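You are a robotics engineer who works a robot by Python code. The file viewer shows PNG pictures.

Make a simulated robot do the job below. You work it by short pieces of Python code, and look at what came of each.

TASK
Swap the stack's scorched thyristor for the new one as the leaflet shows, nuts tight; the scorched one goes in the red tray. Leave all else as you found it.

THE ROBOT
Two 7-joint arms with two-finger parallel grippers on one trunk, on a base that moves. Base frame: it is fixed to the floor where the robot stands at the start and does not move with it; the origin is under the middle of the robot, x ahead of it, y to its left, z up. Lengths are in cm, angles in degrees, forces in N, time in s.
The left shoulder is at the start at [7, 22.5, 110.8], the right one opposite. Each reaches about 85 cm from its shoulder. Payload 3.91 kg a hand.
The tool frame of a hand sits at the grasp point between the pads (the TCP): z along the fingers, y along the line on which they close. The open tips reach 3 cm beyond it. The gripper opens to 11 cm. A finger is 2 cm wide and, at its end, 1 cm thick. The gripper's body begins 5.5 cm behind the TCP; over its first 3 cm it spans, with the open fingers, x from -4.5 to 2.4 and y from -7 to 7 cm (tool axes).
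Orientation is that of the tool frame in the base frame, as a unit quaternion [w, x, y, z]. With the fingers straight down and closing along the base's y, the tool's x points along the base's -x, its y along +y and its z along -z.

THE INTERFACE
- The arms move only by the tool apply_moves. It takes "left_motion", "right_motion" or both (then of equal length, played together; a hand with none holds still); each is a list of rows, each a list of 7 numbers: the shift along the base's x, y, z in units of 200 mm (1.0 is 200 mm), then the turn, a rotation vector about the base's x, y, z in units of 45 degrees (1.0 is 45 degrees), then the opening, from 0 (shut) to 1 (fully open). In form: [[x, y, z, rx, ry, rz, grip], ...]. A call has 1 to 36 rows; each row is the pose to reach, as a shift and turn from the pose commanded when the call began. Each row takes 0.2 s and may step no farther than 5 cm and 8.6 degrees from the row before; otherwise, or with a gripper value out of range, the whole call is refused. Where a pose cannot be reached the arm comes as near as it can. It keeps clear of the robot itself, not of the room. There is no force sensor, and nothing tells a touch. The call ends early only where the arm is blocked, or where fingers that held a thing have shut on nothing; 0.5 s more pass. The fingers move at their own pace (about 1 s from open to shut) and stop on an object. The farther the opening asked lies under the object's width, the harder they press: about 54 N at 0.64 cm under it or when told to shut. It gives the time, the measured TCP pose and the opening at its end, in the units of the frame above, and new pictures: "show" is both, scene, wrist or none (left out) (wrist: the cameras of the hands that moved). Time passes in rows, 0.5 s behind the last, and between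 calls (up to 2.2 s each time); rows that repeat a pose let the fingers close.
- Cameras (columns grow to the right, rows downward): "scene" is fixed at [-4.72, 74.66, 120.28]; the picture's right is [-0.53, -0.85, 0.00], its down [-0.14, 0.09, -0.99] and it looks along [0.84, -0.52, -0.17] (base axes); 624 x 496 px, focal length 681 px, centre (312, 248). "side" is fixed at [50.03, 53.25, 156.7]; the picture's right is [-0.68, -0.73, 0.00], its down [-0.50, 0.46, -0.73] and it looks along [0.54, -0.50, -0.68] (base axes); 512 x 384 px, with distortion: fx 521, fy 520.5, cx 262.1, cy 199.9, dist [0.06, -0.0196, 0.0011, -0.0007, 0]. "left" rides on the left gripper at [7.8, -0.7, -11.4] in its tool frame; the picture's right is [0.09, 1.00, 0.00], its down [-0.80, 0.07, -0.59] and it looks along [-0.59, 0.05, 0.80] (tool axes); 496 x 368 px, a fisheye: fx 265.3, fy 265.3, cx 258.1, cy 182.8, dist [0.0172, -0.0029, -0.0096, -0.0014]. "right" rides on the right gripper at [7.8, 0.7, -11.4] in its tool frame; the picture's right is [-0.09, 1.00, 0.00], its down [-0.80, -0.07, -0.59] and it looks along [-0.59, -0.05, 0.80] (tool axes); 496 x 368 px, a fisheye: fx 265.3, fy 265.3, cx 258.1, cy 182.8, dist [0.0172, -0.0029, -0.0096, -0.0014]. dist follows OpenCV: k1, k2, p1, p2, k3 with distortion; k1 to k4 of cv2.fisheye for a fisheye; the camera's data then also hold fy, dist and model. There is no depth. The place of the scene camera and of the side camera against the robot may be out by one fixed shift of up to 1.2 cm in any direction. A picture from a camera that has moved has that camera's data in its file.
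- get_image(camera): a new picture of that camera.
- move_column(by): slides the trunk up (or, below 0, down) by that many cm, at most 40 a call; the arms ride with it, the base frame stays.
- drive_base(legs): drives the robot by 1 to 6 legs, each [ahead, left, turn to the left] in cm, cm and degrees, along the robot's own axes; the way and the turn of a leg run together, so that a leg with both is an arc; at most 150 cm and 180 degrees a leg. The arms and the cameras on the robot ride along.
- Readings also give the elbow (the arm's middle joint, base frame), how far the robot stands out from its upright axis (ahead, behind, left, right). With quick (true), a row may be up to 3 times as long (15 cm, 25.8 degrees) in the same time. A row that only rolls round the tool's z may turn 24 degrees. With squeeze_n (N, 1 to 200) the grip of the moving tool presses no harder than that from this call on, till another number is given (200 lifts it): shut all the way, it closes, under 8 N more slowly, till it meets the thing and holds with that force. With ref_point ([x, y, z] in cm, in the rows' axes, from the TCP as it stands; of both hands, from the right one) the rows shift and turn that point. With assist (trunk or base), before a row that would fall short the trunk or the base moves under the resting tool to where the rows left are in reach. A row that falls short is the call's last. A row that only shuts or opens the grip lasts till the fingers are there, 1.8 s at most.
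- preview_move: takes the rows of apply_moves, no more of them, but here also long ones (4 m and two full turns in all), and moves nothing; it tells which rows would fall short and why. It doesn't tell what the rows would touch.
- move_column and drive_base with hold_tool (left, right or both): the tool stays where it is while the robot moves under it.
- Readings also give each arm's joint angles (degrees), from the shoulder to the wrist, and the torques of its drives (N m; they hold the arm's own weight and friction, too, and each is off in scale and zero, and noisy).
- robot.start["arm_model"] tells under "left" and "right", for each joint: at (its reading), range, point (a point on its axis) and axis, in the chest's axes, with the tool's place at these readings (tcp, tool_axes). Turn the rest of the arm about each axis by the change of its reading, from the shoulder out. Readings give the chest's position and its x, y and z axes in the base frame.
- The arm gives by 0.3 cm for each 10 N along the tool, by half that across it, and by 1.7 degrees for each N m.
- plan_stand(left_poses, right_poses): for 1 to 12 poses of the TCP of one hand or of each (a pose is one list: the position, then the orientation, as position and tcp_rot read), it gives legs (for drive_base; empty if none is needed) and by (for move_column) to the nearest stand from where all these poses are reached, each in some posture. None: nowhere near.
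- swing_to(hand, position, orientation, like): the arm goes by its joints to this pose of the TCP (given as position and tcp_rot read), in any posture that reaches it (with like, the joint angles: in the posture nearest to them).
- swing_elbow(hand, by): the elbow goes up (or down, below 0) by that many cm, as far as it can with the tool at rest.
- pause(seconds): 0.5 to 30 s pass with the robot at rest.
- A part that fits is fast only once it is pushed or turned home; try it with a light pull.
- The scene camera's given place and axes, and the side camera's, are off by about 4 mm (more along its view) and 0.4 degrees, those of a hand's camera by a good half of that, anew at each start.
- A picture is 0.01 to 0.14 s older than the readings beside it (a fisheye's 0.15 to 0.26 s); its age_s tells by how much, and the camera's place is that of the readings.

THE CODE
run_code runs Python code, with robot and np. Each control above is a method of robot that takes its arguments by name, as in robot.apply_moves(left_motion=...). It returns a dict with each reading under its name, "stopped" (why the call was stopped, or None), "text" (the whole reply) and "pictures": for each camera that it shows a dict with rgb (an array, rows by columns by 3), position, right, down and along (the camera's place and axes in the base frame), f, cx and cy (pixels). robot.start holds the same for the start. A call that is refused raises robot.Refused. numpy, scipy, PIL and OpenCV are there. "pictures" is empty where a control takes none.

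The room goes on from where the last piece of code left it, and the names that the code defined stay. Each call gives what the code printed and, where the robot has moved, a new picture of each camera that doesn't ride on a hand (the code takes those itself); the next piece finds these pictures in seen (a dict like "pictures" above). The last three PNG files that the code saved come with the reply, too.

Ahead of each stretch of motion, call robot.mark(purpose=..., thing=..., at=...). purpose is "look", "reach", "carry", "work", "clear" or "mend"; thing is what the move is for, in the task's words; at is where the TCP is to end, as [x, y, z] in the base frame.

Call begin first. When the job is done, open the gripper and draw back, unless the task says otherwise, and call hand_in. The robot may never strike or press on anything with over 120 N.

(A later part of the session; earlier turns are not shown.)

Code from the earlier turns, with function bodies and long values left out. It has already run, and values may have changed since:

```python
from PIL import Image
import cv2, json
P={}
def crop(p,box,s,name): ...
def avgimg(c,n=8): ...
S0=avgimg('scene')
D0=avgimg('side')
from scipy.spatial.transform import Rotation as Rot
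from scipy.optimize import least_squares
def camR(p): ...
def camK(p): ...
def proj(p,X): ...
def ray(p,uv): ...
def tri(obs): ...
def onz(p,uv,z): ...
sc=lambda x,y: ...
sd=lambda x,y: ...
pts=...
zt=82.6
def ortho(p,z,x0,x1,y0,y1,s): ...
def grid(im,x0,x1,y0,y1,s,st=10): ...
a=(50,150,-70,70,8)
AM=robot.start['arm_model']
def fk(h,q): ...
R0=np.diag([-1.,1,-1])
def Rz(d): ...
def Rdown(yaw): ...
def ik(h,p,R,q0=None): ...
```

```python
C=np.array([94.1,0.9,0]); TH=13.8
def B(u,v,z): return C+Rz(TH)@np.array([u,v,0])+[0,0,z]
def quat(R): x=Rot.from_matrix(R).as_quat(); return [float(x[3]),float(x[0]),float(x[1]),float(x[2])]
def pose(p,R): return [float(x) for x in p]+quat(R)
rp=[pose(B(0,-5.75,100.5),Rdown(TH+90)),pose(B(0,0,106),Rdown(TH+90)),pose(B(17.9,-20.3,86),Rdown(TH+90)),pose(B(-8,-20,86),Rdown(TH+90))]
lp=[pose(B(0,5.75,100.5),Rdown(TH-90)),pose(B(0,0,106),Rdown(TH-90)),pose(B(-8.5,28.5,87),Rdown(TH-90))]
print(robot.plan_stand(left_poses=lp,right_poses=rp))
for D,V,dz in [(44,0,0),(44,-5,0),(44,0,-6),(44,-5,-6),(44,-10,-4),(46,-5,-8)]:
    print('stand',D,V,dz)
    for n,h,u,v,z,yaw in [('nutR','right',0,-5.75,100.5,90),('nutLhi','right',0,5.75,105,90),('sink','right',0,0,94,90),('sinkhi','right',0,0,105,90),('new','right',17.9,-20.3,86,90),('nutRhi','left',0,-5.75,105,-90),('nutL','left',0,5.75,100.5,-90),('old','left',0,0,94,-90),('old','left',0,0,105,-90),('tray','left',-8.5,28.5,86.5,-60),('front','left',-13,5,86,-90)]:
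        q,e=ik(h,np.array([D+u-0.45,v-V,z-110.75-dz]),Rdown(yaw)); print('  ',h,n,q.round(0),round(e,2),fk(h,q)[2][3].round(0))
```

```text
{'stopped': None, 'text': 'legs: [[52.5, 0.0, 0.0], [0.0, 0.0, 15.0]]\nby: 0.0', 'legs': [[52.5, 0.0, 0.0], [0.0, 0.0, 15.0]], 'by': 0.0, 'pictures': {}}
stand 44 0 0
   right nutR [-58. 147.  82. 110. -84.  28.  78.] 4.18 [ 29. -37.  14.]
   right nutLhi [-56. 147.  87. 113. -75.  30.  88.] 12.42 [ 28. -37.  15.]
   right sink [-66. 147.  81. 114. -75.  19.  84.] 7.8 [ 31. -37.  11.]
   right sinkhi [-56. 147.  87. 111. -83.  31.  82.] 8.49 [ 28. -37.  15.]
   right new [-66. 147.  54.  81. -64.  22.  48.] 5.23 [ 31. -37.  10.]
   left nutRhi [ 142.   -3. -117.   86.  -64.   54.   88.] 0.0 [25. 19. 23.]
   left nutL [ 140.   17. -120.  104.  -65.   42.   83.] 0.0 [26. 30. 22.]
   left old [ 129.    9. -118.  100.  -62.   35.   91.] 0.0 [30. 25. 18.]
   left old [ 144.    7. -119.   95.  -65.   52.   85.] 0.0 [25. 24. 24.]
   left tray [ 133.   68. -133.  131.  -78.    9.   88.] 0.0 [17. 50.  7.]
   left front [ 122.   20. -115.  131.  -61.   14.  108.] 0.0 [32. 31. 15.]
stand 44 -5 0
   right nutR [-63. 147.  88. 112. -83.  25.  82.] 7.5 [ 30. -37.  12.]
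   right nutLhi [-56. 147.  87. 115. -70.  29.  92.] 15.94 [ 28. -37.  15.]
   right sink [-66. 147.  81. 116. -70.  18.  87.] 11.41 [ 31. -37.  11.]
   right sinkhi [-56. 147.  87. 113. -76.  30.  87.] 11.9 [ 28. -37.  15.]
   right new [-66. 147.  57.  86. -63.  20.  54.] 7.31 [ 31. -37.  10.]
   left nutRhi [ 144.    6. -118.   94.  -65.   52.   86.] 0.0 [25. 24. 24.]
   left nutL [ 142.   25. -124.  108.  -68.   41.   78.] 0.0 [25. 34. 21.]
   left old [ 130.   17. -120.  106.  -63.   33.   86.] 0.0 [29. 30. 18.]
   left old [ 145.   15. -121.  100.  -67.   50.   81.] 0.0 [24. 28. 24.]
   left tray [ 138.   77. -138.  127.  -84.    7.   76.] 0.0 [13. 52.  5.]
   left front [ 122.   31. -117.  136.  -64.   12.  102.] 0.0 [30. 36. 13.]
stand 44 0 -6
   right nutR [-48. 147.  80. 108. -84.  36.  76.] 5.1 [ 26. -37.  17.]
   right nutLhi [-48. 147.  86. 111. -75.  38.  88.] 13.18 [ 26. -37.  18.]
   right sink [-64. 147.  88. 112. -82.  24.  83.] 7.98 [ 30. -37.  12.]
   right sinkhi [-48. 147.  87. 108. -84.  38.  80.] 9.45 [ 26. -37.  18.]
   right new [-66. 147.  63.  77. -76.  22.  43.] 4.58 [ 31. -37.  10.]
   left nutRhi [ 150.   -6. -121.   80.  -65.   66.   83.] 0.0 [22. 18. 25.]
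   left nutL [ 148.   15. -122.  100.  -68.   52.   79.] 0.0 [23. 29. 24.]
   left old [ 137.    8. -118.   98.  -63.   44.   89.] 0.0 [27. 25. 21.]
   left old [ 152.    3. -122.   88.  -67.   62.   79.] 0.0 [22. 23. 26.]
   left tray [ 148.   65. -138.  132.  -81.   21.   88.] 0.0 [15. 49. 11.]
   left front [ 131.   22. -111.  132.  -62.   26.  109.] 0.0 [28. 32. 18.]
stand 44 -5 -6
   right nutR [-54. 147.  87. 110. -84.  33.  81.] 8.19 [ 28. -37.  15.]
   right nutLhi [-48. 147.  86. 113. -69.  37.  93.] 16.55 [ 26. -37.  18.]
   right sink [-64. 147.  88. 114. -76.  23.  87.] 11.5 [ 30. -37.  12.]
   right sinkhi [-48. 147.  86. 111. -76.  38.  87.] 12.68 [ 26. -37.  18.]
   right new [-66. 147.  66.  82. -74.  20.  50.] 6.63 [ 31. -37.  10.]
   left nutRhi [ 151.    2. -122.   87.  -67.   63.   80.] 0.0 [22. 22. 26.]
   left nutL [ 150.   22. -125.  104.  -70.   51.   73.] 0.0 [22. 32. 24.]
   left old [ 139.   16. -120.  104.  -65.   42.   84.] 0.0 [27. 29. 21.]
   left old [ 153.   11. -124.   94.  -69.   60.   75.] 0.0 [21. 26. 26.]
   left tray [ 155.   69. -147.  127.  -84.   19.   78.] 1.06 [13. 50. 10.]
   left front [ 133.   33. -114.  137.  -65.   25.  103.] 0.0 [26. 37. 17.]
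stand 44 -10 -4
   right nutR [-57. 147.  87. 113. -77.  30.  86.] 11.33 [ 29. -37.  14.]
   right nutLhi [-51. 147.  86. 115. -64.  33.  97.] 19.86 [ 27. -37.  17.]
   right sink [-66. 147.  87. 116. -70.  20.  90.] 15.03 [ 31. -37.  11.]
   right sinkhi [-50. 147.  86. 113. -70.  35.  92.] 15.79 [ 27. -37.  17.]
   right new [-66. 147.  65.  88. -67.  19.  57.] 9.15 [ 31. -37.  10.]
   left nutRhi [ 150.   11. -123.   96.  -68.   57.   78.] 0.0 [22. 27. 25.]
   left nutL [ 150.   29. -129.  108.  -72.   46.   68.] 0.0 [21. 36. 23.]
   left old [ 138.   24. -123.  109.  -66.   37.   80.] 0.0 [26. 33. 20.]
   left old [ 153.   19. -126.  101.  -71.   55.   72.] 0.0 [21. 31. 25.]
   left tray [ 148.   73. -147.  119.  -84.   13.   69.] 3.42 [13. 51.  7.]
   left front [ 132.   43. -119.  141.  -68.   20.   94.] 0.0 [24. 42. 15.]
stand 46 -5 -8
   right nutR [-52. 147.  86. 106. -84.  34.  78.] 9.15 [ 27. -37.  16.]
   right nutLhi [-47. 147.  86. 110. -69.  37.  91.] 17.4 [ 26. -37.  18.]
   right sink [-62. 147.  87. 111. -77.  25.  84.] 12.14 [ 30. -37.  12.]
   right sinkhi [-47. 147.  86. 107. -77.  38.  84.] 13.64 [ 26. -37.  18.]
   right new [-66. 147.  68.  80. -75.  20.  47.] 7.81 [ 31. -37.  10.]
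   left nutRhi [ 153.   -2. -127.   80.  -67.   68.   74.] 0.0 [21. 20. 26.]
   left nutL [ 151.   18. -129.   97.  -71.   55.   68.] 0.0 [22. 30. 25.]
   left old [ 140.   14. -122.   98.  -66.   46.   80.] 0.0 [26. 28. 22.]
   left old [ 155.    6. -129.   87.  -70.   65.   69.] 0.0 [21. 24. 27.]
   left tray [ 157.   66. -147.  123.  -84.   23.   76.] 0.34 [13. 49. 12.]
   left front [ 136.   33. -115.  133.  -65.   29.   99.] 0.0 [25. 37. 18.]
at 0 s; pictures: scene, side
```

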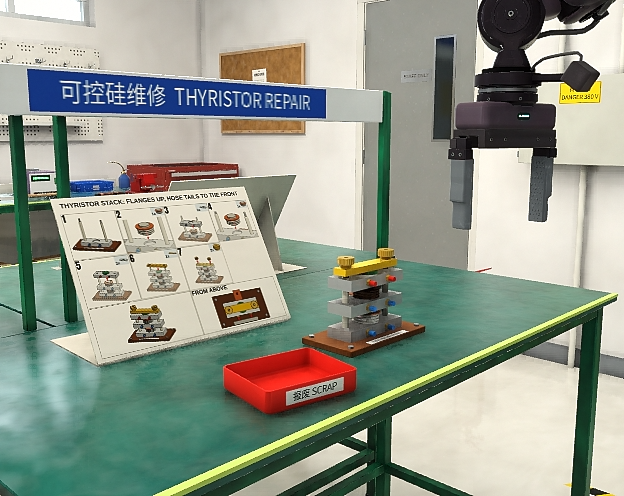

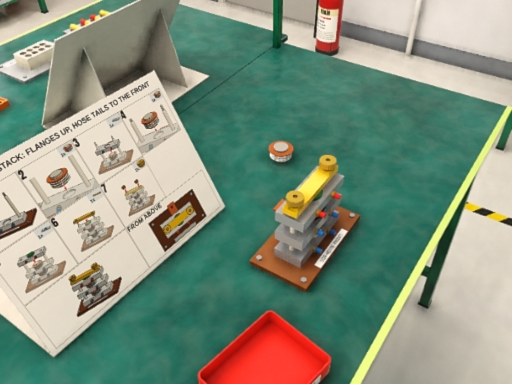

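```python
qg=[140,17,-120,104,-65,42,83]
for n,u,v,z in [('nutR',0,-5.75,100.5),('sinkhi',0,0,106),('new',17.9,-20.3,86),('park',-8,-20,86)]:
    q,e=ik('right',np.array([45+u-0.45,v,z-110.75]),Rdown(90),qg); print(n,q.round(0),round(e,2))
tgt=B(-45,0,0); th=np.radians(TH)
M=np.array([[np.sin(th),-(1-np.cos(th))],[1-np.cos(th),np.sin(th)]])/th
al=np.linalg.solve(M,tgt[:2]); print(tgt,al)
robot.mark(purpose='reach',thing='the stack',at=[float(x) for x in B(3.5,16.35,112.7)])
r=robot.drive_base(legs=[[float(al[0]),float(al[1]),TH]]); print(r['text'])
def grab(c):
    return robot.get_image(camera=c)['pictures'][c]
L1=grab('left');R1=grab('right')
crop(L1,(0,0,496,368),2.5,'a.png');crop(R1,(0,0,496,368),2.5,'b.png')
```

```text
nutR [ 139.   17. -121.  102.  -66.   43.   82.] 0.0
sinkhi [ 145.    6. -120.   92.  -66.   54.   83.] 0.0
new [ 107.   16. -129.   56.  -70.   33.   40.] 0.0
park [ 124.   50. -126.  129.  -70.   11.   74.] 0.0
[50.399 -9.834  0.   ] [ 48.971 -15.856]
time: 3.5
left_position: [94.0, 17.59, 112.76]
left_tcp_rot: [-0.002, -0.123, 0.992, 0.001]
left_grip_width: 10.99
left_joint angles: [152.6, 18.6, -132.6, 86.7, -83.9, 57.6, 137.9]
left_joint torques: [10.34, -0.23, 2.99, -7.19, -0.06, 0.07, 0.0]
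left_elbow: [64.04, 24.82, 135.65]
right_position: [100.46, -22.05, 107.1]
right_tcp_rot: [-0.003, -0.123, 0.992, 0.001]
right_grip_width: 10.99
right_joint angles: [-22.0, 146.2, 39.7, 104.3, -76.6, 49.1, 141.4]
right_joint torques: [11.55, 2.43, 8.54, -7.58, 0.04, 0.04, 0.06]
right_elbow: [77.45, -42.44, 134.15]
trunk travel left (down, up): [-60.3, 33.7]
robot x, y, heading: [50.51, -10.03, 14.1]
stands out: [53.9, 26.5, 38.4, 46.2]
chest position: [51.26, -9.86, 110.77]
chest axes: [[0.9698, 0.2439, -0.0054], [-0.2439, 0.9698, 0.001], [0.0055, 0.0003, 1.0]]
at 3 s; pictures: scene, side, a.png, b.png
```

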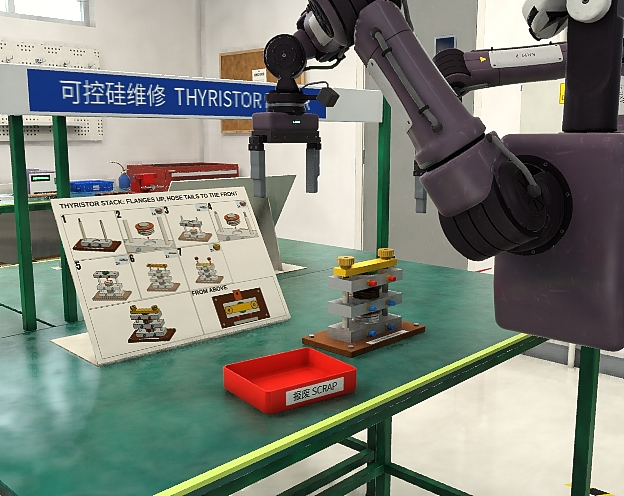

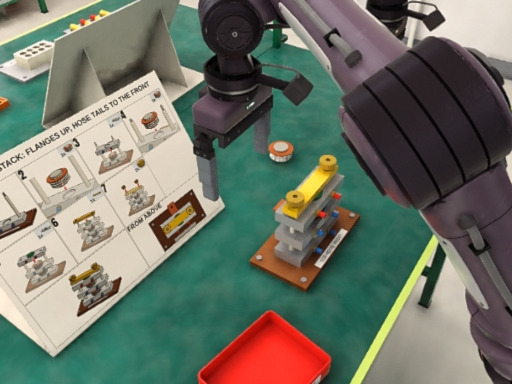

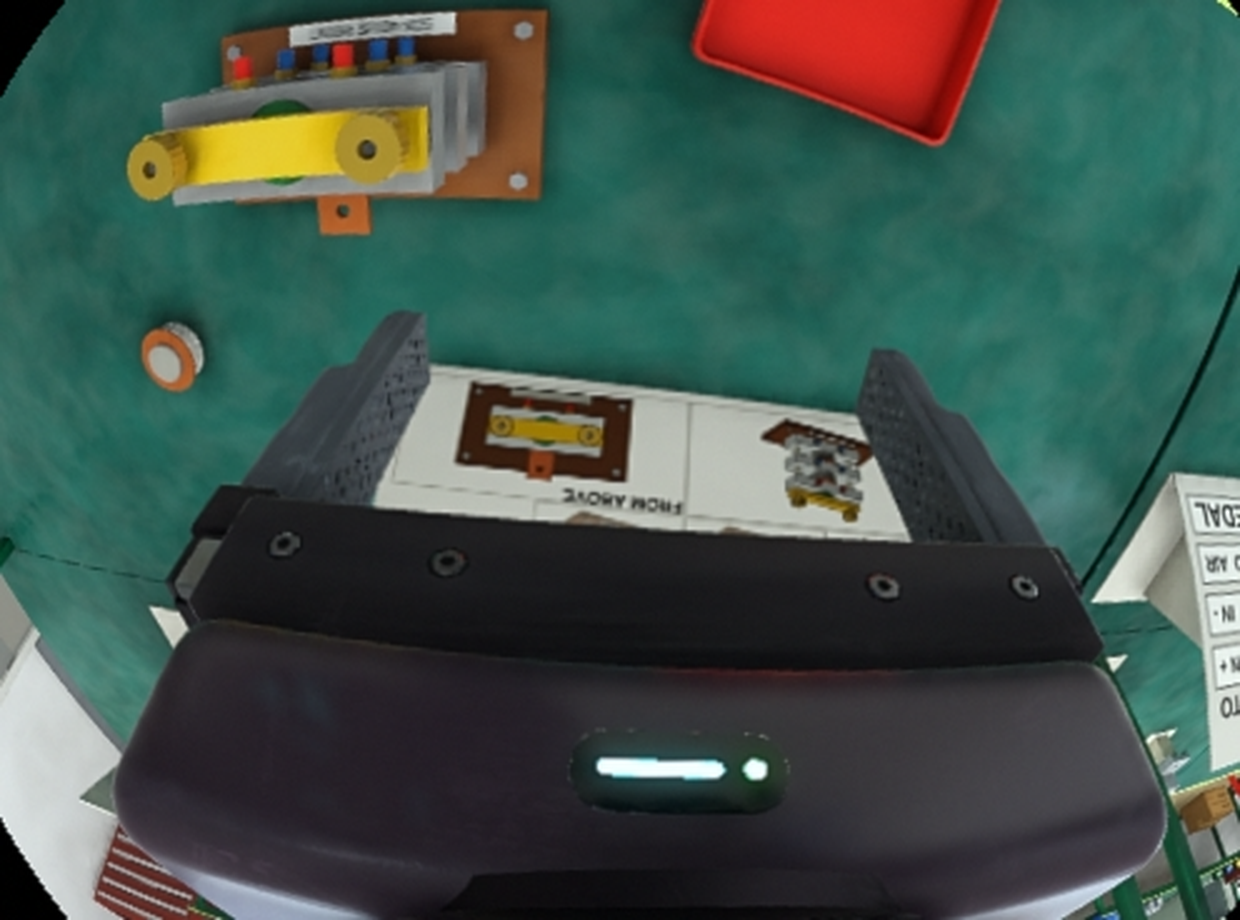

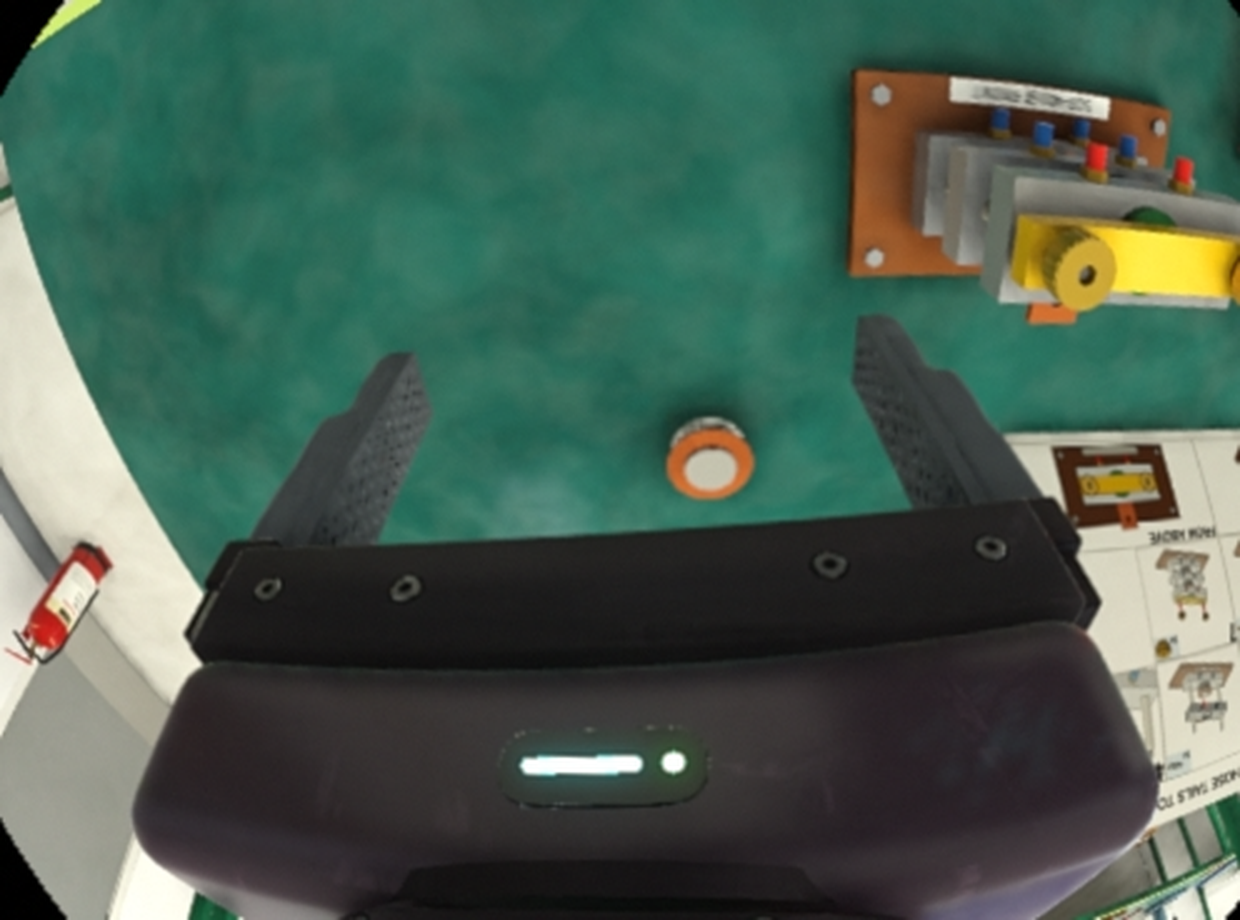

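```python
V={}; OBS={}
def addview(name,cam,p=None,n=3):
    if p is None:
        ps=[grab(cam) for i in range(n)]; p=dict(ps[0]); p['rgb']=np.clip(np.mean([x['rgb'] for x in ps],0)+.5,0,255).astype(np.uint8)
    p=dict(p); p['cam']=cam; V[name]=p; OBS.setdefault(name,{}); return p
addview('S0','scene',S0);addview('D0','side',D0);addview('L1','left');addview('R1','right')
def blob(p,uv,rad,thr=None,s=8):
    # centroid of the region unlike the ring around it
    u,v=uv
    for it in range(3):
        n=int(rad*1.35*s); g=(np.arange(-n,n+1))/s; X,Y=np.meshgrid(g,g)
        im=cv2.remap(p['rgb'].astype(np.float32),(X+u-.5).astype(np.float32),(Y+v-.5).astype(np.float32),cv2.INTER_CUBIC)
        rr=np.hypot(X,Y); bg=np.median(im[(rr>rad)&(rr<rad*1.3)],0); d=np.linalg.norm(im-bg,axis=2)
        t=thr or 0.45*np.percentile(d[rr<rad*.6],70)
        m=((d>t)&(rr<rad)).astype(np.uint8); nl,lab,st,ce=cv2.connectedComponentsWithStats(m)
        k=1+np.argmax(st[1:,4]); h=cv2.convexHull(cv2.findNonZero((lab==k).astype(np.uint8))); M=cv2.moments(h)
        u+=(M['m10']/M['m00']-n)/s; v+=(M['m01']/M['m00']-n)/s
    return np.array([u,v])
def tiles(items,name,half=12,s=8,cols=7):
    T=[]
    for p,uv,lab in items:
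        g=np.arange(-half*s,half*s)/s; X,Y=np.meshgrid(g,g)
        im=cv2.remap(p['rgb'],(X+uv[0]-.5).astype(np.float32),(Y+uv[1]-.5).astype(np.float32),cv2.INTER_CUBIC)
        c=half*s; cv2.drawMarker(im,(c,c),(255,0,255),0,14,1); cv2.putText(im,lab,(2,12),0,.45,(255,255,255),1); T.append(im)
    while len(T)%cols: T.append(np.zeros_like(T[0]))
    Image.fromarray(np.vstack([np.hstack(T[i:i+cols]) for i in range(0,len(T),cols)])).save(name)
def ob(v,k,uv,rad): OBS[v][k]=blob(V[v],uv,rad) if rad else np.array(uv,float)
for k,(a,b) in pts.items():
    if k.startswith('red'): continue
    ob('S0',k,sc(a[0],a[1]+(4 if k.startswith('bolt') else 0)),0); ob('D0',k,sd(b[0],b[1]+(2 if k.startswith('bolt') else 0)),4 if k.startswith('nut') else 0)
ob('D0','new',sd(288,118),0)
f=lambda x,y:(x/2.5,y/2.5)
for k,uv,rad in [('nutL',(367,149),6),('nutR',(149,169),5),('boltFL',(523,30),5.5),('boltBL',(518,180),5.5),('boltFR',(233,52),4),('lug',(343,211),4.5),('new',(164,364),0),('baseFL',(548,11),0),('baseBL',(541,200),0),('topFR',(162,103),0),('topBR',(175,206),0),('topFL',(429,73),0),('topBL',(433,193),0)]: ob('L1',k,f(*uv),rad)
for k,uv,rad in [('nutR',(1087,273),5.5),('boltFR',(881,94),5.5),('boltBR',(874,257),5.5),('boltFL',(1159,126),4),('new',(710,469),0),('baseFR',(855,69),0),('baseBR',(851,276),0),('topFR',(1014,177),0),('topBR',(999,302),0)]: ob('R1',k,f(*uv),rad)
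tiles([(V[v],uv,v+k) for v in OBS for k,uv in OBS[v].items()],'a.png',cols=8,half=10)
```

```text
at 3 s; pictures: a.png
```

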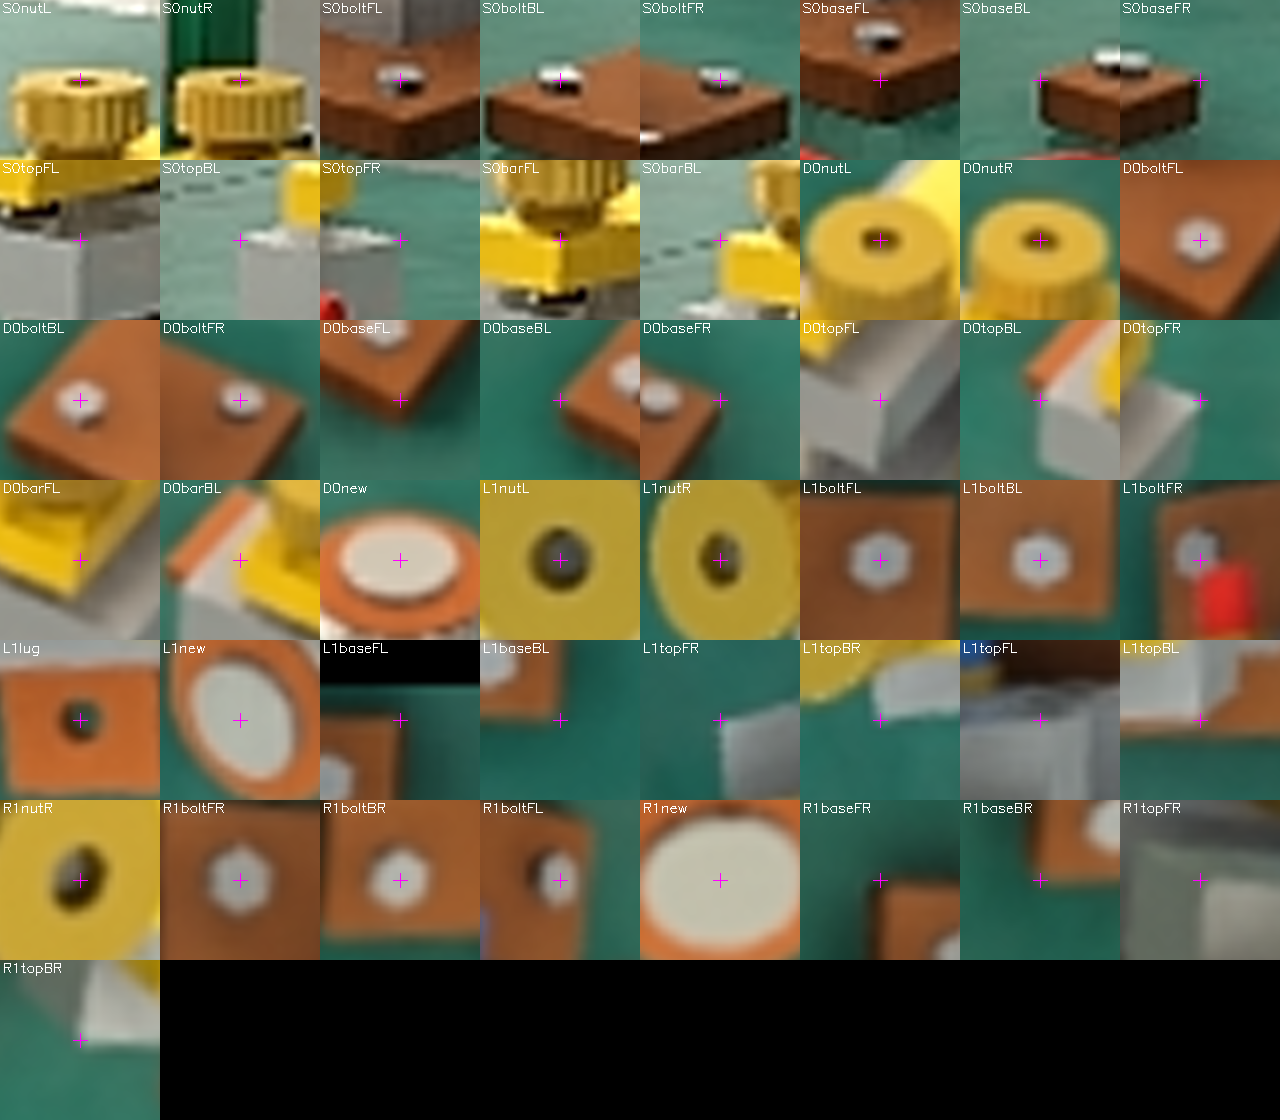

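```python
ob('L1','boltFR',f(233,52),0)
for k in ['boltFL','boltBL','boltFR']:
    OBS['S0'][k]=np.array(sc(*pts[k][0])); OBS['D0'][k]=np.array(sd(*pts[k][1]))
PAR=dict(cx=94.1,cy=.9,th=13.8,a=5.75,zn=98.7,bu=4.7,bv=9.5,zb=84.2,pu=5.9,pv=10.7,zp=83.7,tu=2.7,tv=7.35,ztop=95.05,tdu=0.,tdv=0.,tth=0.,ru=1.4,rv=6.7,zbar=96.9)
FREE={}; CAM={c:np.zeros(6) for c in ['scene','side','left','right']}; VN={}
def mpt(k,P):
    su={'F':-1,'B':1}; sv={'L':1,'R':-1}
    if k in('nutL','nutR'): l=[0,sv[k[3]]*P['a'],P['zn']]
    elif k in('rodL','rodR'): l=[0,sv[k[3]]*P['a'],P['zrod']]
    elif k[:4]=='bolt': l=[su[k[4]]*P['bu'],sv[k[5]]*P['bv'],P['zb']]
    elif k[:4]=='base': l=[su[k[4]]*P['pu'],sv[k[5]]*P['pv'],P['zp']]
    elif k[:3]=='top': l=Rz(P['tth'])@[su[k[3]]*P['tu'],sv[k[4]]*P['tv'],P['ztop']]+[P['tdu'],P['tdv'],0]
    elif k[:3]=='bar' and len(k)==5: l=[su[k[3]]*P['ru'],sv[k[4]]*P['rv'],P['zbar']]
    else: return None
    t=np.radians(P['th']);c,s=np.cos(t),np.sin(t)
    return np.array([P['cx']+c*l[0]-s*l[1],P['cy']+s*l[0]+c*l[1],l[2]])
def corr(p,d=None):
    if d is None: d=CAM[p['cam']]
    R=camR(p); U,_,W=np.linalg.svd(R); R=U@W; q=dict(p); q['position']=p['position']+d[:3]@R
    R2=Rot.from_rotvec(np.radians(d[3:])).as_matrix()@R; q['right'],q['down'],q['along']=R2; return q
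def cv(v): return corr(V[v],CAM[V[v]['cam']]+VN.get(v,np.zeros(6)))
def BA(verbose=True):
    cnt={}
    for v in OBS:
        for k in OBS[v]:
            if mpt(k,PAR) is None: cnt.setdefault(k,[]).append(v)
    fk_=[k for k in cnt if len(cnt[k])>1]
    for k in fk_:
        if k not in FREE: FREE[k]=tri([(cv(v),OBS[v][k]) for v in cnt[k]])[0]
    pk=list(PAR); ck=list(CAM); vk=[v for v in OBS if V[v]['cam'] in('left','right') and OBS[v]]
    x0=np.r_[[PAR[k] for k in pk],np.ravel([FREE[k] for k in fk_]),np.ravel([CAM[c] for c in ck]),np.ravel([VN.get(v,np.zeros(6)) for v in vk])]
    def un(x):
        i=len(pk);P=dict(zip(pk,x[:i]));F=dict(zip(fk_,x[i:i+3*len(fk_)].reshape(-1,3)));i+=3*len(fk_)
        Cc=dict(zip(ck,x[i:i+24].reshape(-1,6)));i+=24
        return P,F,Cc,dict(zip(vk,x[i:].reshape(-1,6)))
    def res(x,show=False):
        P,F,Cc,Vn=un(x); r=[]; cache=dict(F)
        for v in OBS:
            ks=[]
            for k in OBS[v]:
                if k not in cache: cache[k]=mpt(k,P)
                if cache[k] is not None: ks.append(k)
            if not ks: continue
            e=proj(corr(V[v],Cc[V[v]['cam']]+Vn.get(v,0)),[cache[k] for k in ks])-np.array([OBS[v][k] for k in ks])
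            w=np.array([.6 if k[:3] in('bas','top','bar') else .3 for k in ks]); r.append((e/w[:,None]).ravel())
            if show: print(v,'rms %.2f'%np.sqrt((e**2).mean()),{k:ee.round(1).tolist() for k,ee in zip(ks,e) if np.abs(ee).max()>.8},Vn.get(v,''))
        for c in ck: r.append(Cc[c]/([.6]*3+[.4]*3 if c in('scene','side') else [.2]*3+[.25]*3))
        for v in vk: r.append(Vn[v]/([.04]*3+[.12]*3))
        r.append([P['tdu']/.1,P['tdv']/.1,P['tth']/.7])
        r.append((x[:len(pk)]-x0[:len(pk)])*.01)
        return np.concatenate(r)
    s=least_squares(res,x0,loss='soft_l1',f_scale=2.); P,F,Cc,Vn=un(s.x); PAR.update(P);FREE.update(F);CAM.update(Cc);VN.update(Vn)
    sg=np.sqrt(np.diag(np.linalg.pinv(s.jac.T@s.jac))); Ps,Fs,Cs,_=un(sg)
    if verbose:
        res(s.x,True); print(' '.join('%s=%.2f(%.2f)'%(k,P[k],Ps[k]) for k in pk))
        for k in F: print(k,F[k],Fs[k])
        for c in ck: print(c,Cc[c],Cs[c])
BA()
```

```text
S0 rms 0.20 {} 
D0 rms 0.32 {'barBL': [-0.4, -1.0]} 
L1 rms 0.22 {} [-0.003  0.     0.003 -0.001 -0.025 -0.034]
R1 rms 0.24 {} [ 0.001  0.    -0.004  0.001 -0.014  0.024]
cx=95.19(0.16) cy=-0.04(0.15) th=14.06(0.17) a=5.83(0.03) zn=97.78(0.19) bu=4.75(0.03) bv=9.78(0.04) zb=83.13(0.23) pu=5.99(0.04) pv=11.08(0.06) zp=82.62(0.24) tu=2.82(0.03) tv=7.51(0.05) ztop=94.02(0.20) tdu=-0.00(0.03) tdv=-0.04(0.03) tth=0.10(0.20) ru=1.45(0.07) rv=7.53(0.10) zbar=95.80(0.21)
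new [117.75  -14.985  84.321] [0.249 0.193 0.266]
scene [ 0.144  0.378 -0.078  0.104 -0.156 -0.009] [0.415 0.408 0.491 0.183 0.187 0.13 ]
side [-0.305 -0.025 -0.01  -0.03   0.151  0.055] [0.288 0.286 0.339 0.154 0.163 0.158]
left [-0.065  0.006  0.073 -0.005 -0.112 -0.151] [0.16  0.15  0.154 0.144 0.162 0.169]
right [ 0.037  0.003 -0.114  0.004 -0.063  0.104] [0.181 0.153 0.158 0.149 0.179 0.168]
at 3 s; pictures: none, as the robot has not moved
```

```python
def B(u,v,z): return np.array([PAR['cx'],PAR['cy'],0])+Rz(PAR['th'])@np.array([u,v,0])+[0,0,z]
def toB(p): return Rz(-PAR['th'])@(np.array(p)-[PAR['cx'],PAR['cy'],0])
# commanded state: x,y,z,yaw,width,tiltx,tilty
CMD={'left':np.array([94.0,17.59,112.74,14.1,11.,0,0]),'right':np.array([100.46,-22.05,107.05,14.1,11.,0,0])}
LOG=[]
def Rof(s): return Rot.from_rotvec(np.radians([s[5],s[6],0])).as_matrix()@Rdown(s[3])
def rowsof(h,states):
    s0=CMD[h]; out=[]
    for s in states:
        rv=Rot.from_matrix(Rof(s)@Rof(s0).T).as_rotvec(); want=np.radians(s[3]-s0[3]); n=np.linalg.norm(rv)
        if n>1e-6: rv=min([rv/n*(n+2*np.pi*k) for k in(-1,0,1)],key=lambda x:abs(x[2]-want))
        out.append([float(x) for x in np.r_[(s[:3]-s0[:3])/20,np.degrees(rv)/45,np.clip(s[4]/11,0,1)]])
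    return out
def st(h,p=None,yaw=None,w=None,dz=0,base=None):
    s=(CMD[h] if base is None else base).copy()
    if p is not None: s[:3]=p
    if yaw is not None: s[3]=yaw
    if w is not None: s[4]=w
    s[2]+=dz; return s
def seg(a,b,step=3.,rstep=8.3,n=None):
    n=n or max(1,int(np.ceil(max(np.linalg.norm(b[:3]-a[:3])/step,abs(b[3]-a[3])/rstep)-1e-9)))
    return [a+(b-a)*(i+1)/n for i in range(n)]
def path(h,wps):
    a=CMD[h]; out=[]
    for w in wps:
        b,kw=(w if isinstance(w,tuple) else (w,{})); out+=seg(a,b,**kw); a=b
    return out
def readR(r,h): q=r[h+'_tcp_rot']; return Rot.from_quat([q[1],q[2],q[3],q[0]]).as_matrix()
def report(r,hs):
    for h in hs:
        dp=np.array(r[h+'_position'])-CMD[h][:3]; dr=np.degrees(Rot.from_matrix(readR(r,h)@Rof(CMD[h]).T).as_rotvec())
        print(h,'t',r['time'],'uvz',toB(r[h+'_position']).round(2),'dp',dp.round(2),'dr',dr.round(2),'w',r[h+'_grip_width'],'\n   q',r[h+'_joint angles'],'tq',r[h+'_joint torques'])
    if r['stopped']: print('STOPPED',r['text'])
def run(left=None,right=None,**kw):
    global last
    d={h:list(s) for h,s in(('left',left),('right',right)) if s is not None}; n=max(map(len,d.values()))
    for h in d: d[h]+= [d[h][-1]]*(n-len(d[h]))
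    assert n<=36,n
    r=robot.apply_moves(**{h+'_motion':rowsof(h,s) for h,s in d.items()},**kw); last=r
    for h in d: CMD[h]=d[h][-1].copy()
    LOG.append(({h:CMD[h].copy() for h in CMD},r)); report(r,d)
    if r['stopped']: raise RuntimeError('stopped')
    return r
def prev(h,states): print(robot.preview_move(**{h+'_motion':rowsof(h,states)})['text'])
def mark(pu,th,p): robot.mark(purpose=pu,thing=th,at=[round(float(x),2) for x in p[:3]])
HD=14.1
s1=st('left',B(1,8,106),HD-160,7.5); s2=st('left',B(0,5.83,102.5),HD-335,4.8)
prev('left',path('left',[(s1,dict(n=6)),(s2,dict(n=6))]))
mark('reach','left nut',B(0,5.83,99.3))
r=run(left=path('left',[s1])); print(r['text']); report(r,['right'])
addview('L2','left'); crop(V['L2'],(0,0,496,368),2.5,'a.png')
```

```text
every row is in reach
left t 8.7 uvz [  0.72   8.17 106.07] dp [-0.31  0.1   0.07] dr [ 0.19  0.18 -0.13] w 7.41 
   q [148.4, 13.8, -126.7, 97.0, -65.4, 53.3, 5.9] tq [9.88, 1.96, 2.77, -6.86, -0.05, 0.04, -0.12]
time: 8.7
left_position: [93.91, 8.06, 106.07]
left_tcp_rot: [-0.002, 0.956, 0.292, -0.001]
left_grip_width: 7.41
left_joint angles: [148.4, 13.8, -126.7, 97.0, -65.4, 53.3, 5.9]
left_joint torques: [9.88, 1.96, 2.77, -6.86, -0.05, 0.04, -0.12]
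left_elbow: [66.38, 22.88, 135.47]
right_position: [100.32, -22.13, 107.12]
right_tcp_rot: [-0.002, -0.123, 0.992, 0.001]
right_grip_width: 10.99
right_joint angles: [-22.1, 146.4, 39.6, 103.9, -76.5, 49.2, 141.3]
right_joint torques: [11.52, 2.37, 8.28, -7.55, 0.01, 0.04, 0.04]
right_elbow: [77.46, -42.43, 133.99]
left joints allow a turn about the tool's z of: [190.0, -170.0]
trunk travel left (down, up): [-60.3, 33.7]
robot x, y, heading: [50.46, -10.04, 14.1]
stands out: [56.2, 26.5, 35.1, 46.1]
chest position: [51.03, -9.88, 110.77]
chest axes: [[0.9698, 0.2437, -0.0037], [-0.2437, 0.9698, 0.0008], [0.0038, 0.0002, 1.0]]
right t 8.7 uvz [ -0.39 -22.67 107.12] dp [-0.14 -0.08  0.07] dr [0.09 0.24 0.04] w 10.99 
   q [-22.1, 146.4, 39.6, 103.9, -76.5, 49.2, 141.3] tq [11.52, 2.37, 8.28, -7.55, 0.01, 0.04, 0.04]
at 9 s; pictures: scene, side, a.png
```

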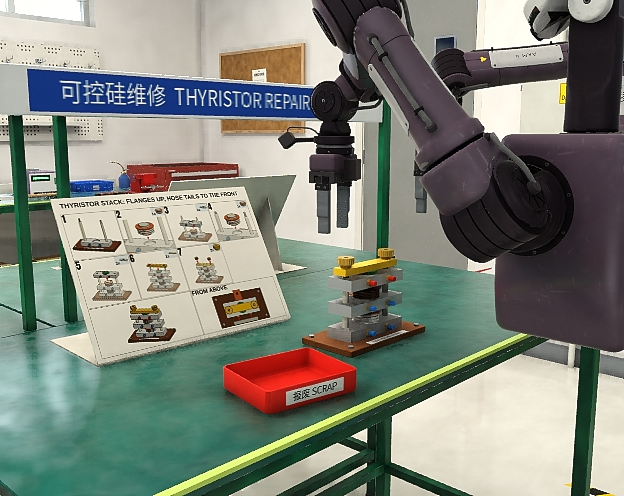

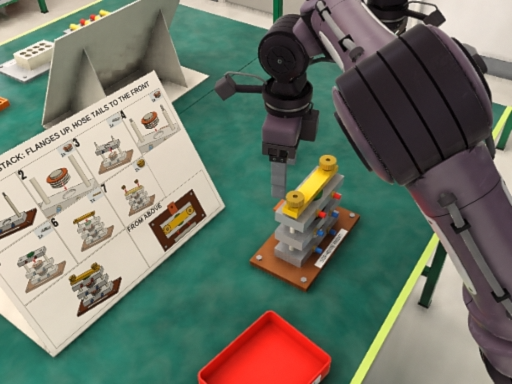

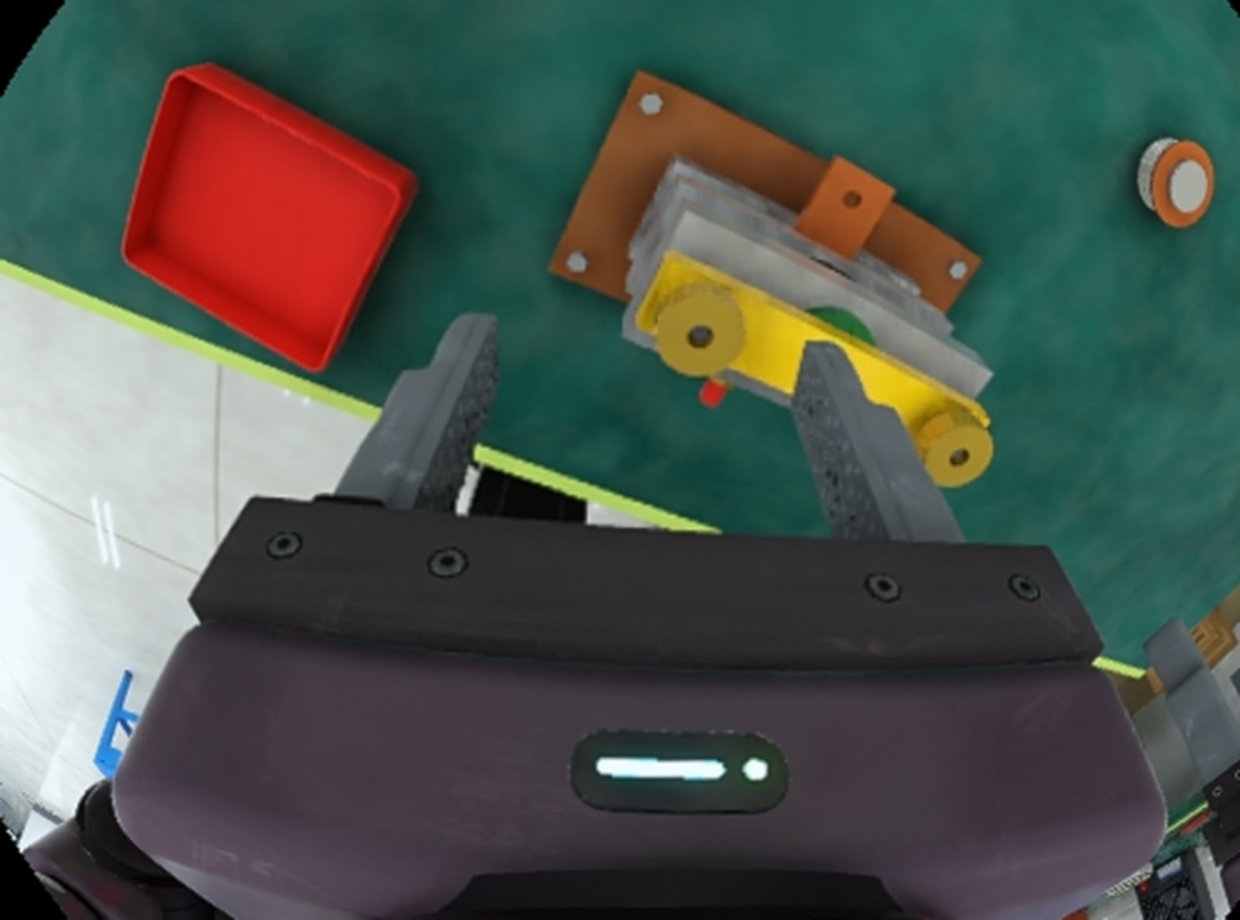

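```python
addview('R2','right')
print(V['R1']['position'],V['R2']['position'],V['R1']['along'],V['R2']['along'])
RADS={'nut':.36,'bol':.55,'lug':.42,'new':1.75,'rod':.33}
def auto(v,keys,pos={}):
    p=cv(v)
    for k in keys:
        X=mpt(k,PAR); X=FREE.get(k) if X is None else X
        if X is None: uv=pos[k]; rad=6
        else: uv=pos.get(k,proj(p,X)[0]); rad=RADS[k[:3]]*p['f']/np.linalg.norm(X-p['position'])*1.15+(2.5 if k[:3] in('nut','lug') else 1.2)
        ob(v,k,uv,rad)
auto('L2',['nutL','nutR','boltFL','boltBL','boltBR','lug'],{'lug':f(852,199)}); ob('L2','new',f(1188,186),0)
for k,uv in {'baseBL':(639,69),'baseFL':(549,271),'baseBR':(981,261),'topBR':(993,375),'topBL':(686,211),'topFL':(622,334),'barBL':(667,258),'barFL':(636,326)}.items(): ob('L2',k,f(*uv),0)
auto('R2',['nutR','boltFR','boltBR','boltFL','new'])
print({k:OBS['R2'][k]-OBS['R1'][k] for k in OBS['R2']})
tiles([(V[v],uv,v+k) for v in ['L2','R2'] for k,uv in OBS[v].items()],'a.png',cols=7,half=12)
BA()
```

```text
[ 92.67 -23.39 118.54] [ 92.77 -23.39 118.67] [ 0.584  0.094 -0.806] [ 0.586  0.093 -0.805]
{'nutR': array([ 0.187, -1.53 ]), 'boltFR': array([ 0.048, -1.195]), 'boltBR': array([-0.068, -1.178]), 'boltFL': array([ 0.024, -1.04 ]), 'new': array([ 0.553, -0.191])}
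S0 rms 0.23 {} 
D0 rms 0.30 {'barFL': [-0.8, -0.2]} 
L1 rms 0.31 {'topFL': [0.9, 0.5]} [-0.002  0.002 -0.002  0.016 -0.058 -0.029]
R1 rms 0.24 {} [ 0.001  0.011 -0.016  0.066 -0.027  0.033]
L2 rms 0.32 {'topFL': [0.2, 1.0]} [ 0.005 -0.005  0.002 -0.024  0.055  0.017]
R2 rms 0.13 {} [ 0.003 -0.014  0.01  -0.075 -0.011 -0.005]
cx=95.05(0.06) cy=-0.00(0.07) th=14.11(0.15) a=5.84(0.03) zn=97.87(0.17) bu=4.73(0.02) bv=9.77(0.04) zb=83.25(0.21) pu=5.99(0.04) pv=11.05(0.05) zp=82.73(0.21) tu=2.79(0.02) tv=7.54(0.04) ztop=94.13(0.18) tdu=-0.00(0.02) tdv=-0.02(0.03) tth=0.00(0.17) ru=1.41(0.04) rv=7.60(0.05) zbar=95.90(0.19)
new [117.592 -14.867  84.491] [0.144 0.13  0.222]
lug [100.318   1.3    88.   ] [0.072 0.097 0.26 ]
scene [ 0.106  0.345  0.     0.092 -0.194  0.023] [0.391 0.4   0.457 0.181 0.184 0.128]
side [-0.206  0.108 -0.054 -0.095  0.171  0.11 ] [0.244 0.247 0.315 0.136 0.152 0.151]
left [ 0.074 -0.072 -0.019 -0.034 -0.012 -0.051] [0.053 0.1   0.124 0.112 0.125 0.138]
right [ 0.098 -0.082 -0.154 -0.037 -0.171  0.123] [0.153 0.122 0.136 0.12  0.155 0.148]
at 9 s; pictures: a.png
```

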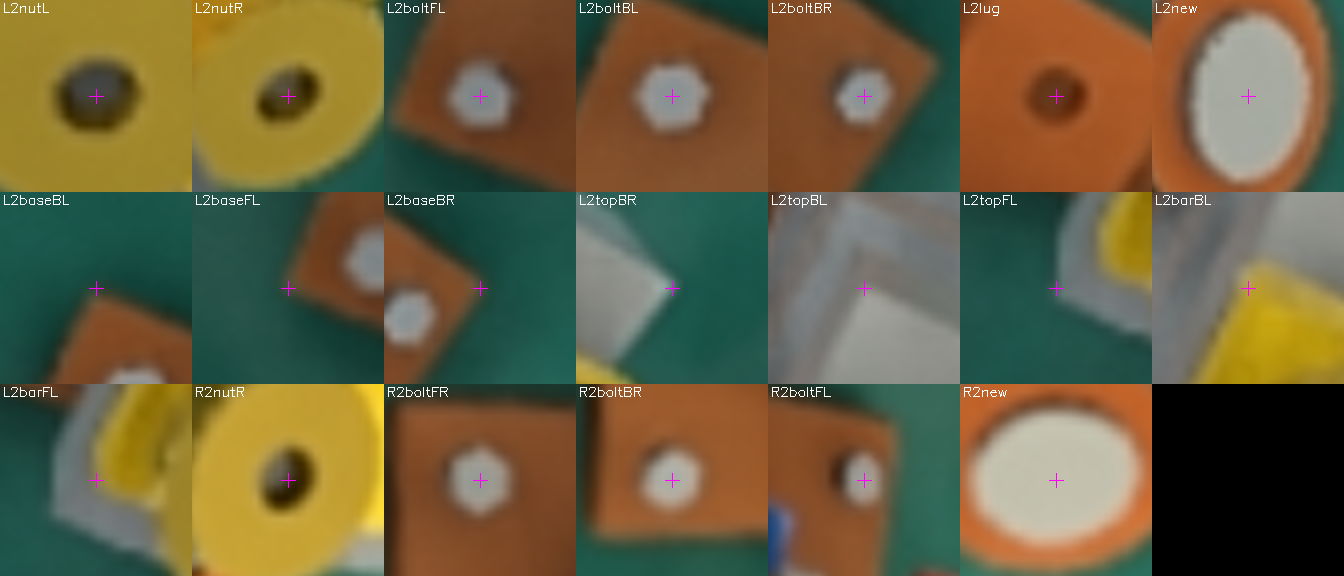

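```python
r=robot.get_image(camera='left'); print(r['text'])
def toolcam(p,r,h):
    R=readR(r,h); return R.T@(p['position']-np.array(r[h+'_position'])), camR(p)@R
for p,rr,h in[(P['left'],robot.start,'left'),(V['L2'],last,'left'),(P['right'],robot.start,'right'),(V['R2'],last,'right')]: a,b=toolcam(p,rr,h); print(h,a,b.ravel())
```

```text
taken
left [  7.75   -0.923 -11.408] [ 0.088  0.996 -0.003 -0.801  0.069 -0.594 -0.592  0.054  0.804]
left [  7.708  -0.82  -11.402] [ 0.088  0.996 -0.    -0.801  0.07  -0.594 -0.592  0.052  0.804]
right [  7.83    0.603 -11.629] [-0.088  0.996  0.001 -0.801 -0.07  -0.594 -0.592 -0.053  0.804]
right [  7.672   0.651 -11.52 ] [-0.089  0.996  0.002 -0.799 -0.071 -0.597 -0.594 -0.055  0.803]
at 9 s; pictures: none, as the robot has not moved
```

```python
CMD['left'][:3]+=[-.25,.03,.06]; CMD['right'][:3]+=[-.14,-.04,.06]
s2=st('left',B(0,PAR['a'],102.3),HD-225,4.8); s3=st('left',yaw=HD-335,base=s2)
r=run(left=path('left',[s2,(s3,dict(rstep=23))])); report(r,['right'])
addview('L3','left'); crop(V['L3'],(0,0,496,368),2.5,'a.png')
print(toolcam(V['L3'],r,'left')[0])
crop(grab('scene'),(290,200,440,340),7,'b.png')
```

```text
left t 11.8 uvz [  0.     5.92 102.34] dp [-0.02  0.08  0.04] dr [ 0.25 -0.03 -0.05] w 4.75 
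   q [150.8, 9.2, -132.9, 102.7, -47.9, 52.0, -155.1] tq [8.86, 1.94, 2.07, -8.0, -0.14, 0.11, 0.01]
right t 11.8 uvz [ -0.3  -22.76 107.11] dp [-0.01 -0.06  0.  ] dr [0.09 0.24 0.04] w 10.99 
   q [-22.2, 146.4, 39.6, 104.0, -76.5, 49.1, 141.4] tq [11.21, 2.79, 8.22, -7.99, 0.12, 0.02, 0.01]
[  7.828  -0.564 -11.427]
at 12 s; pictures: scene, side, a.png, b.png
```

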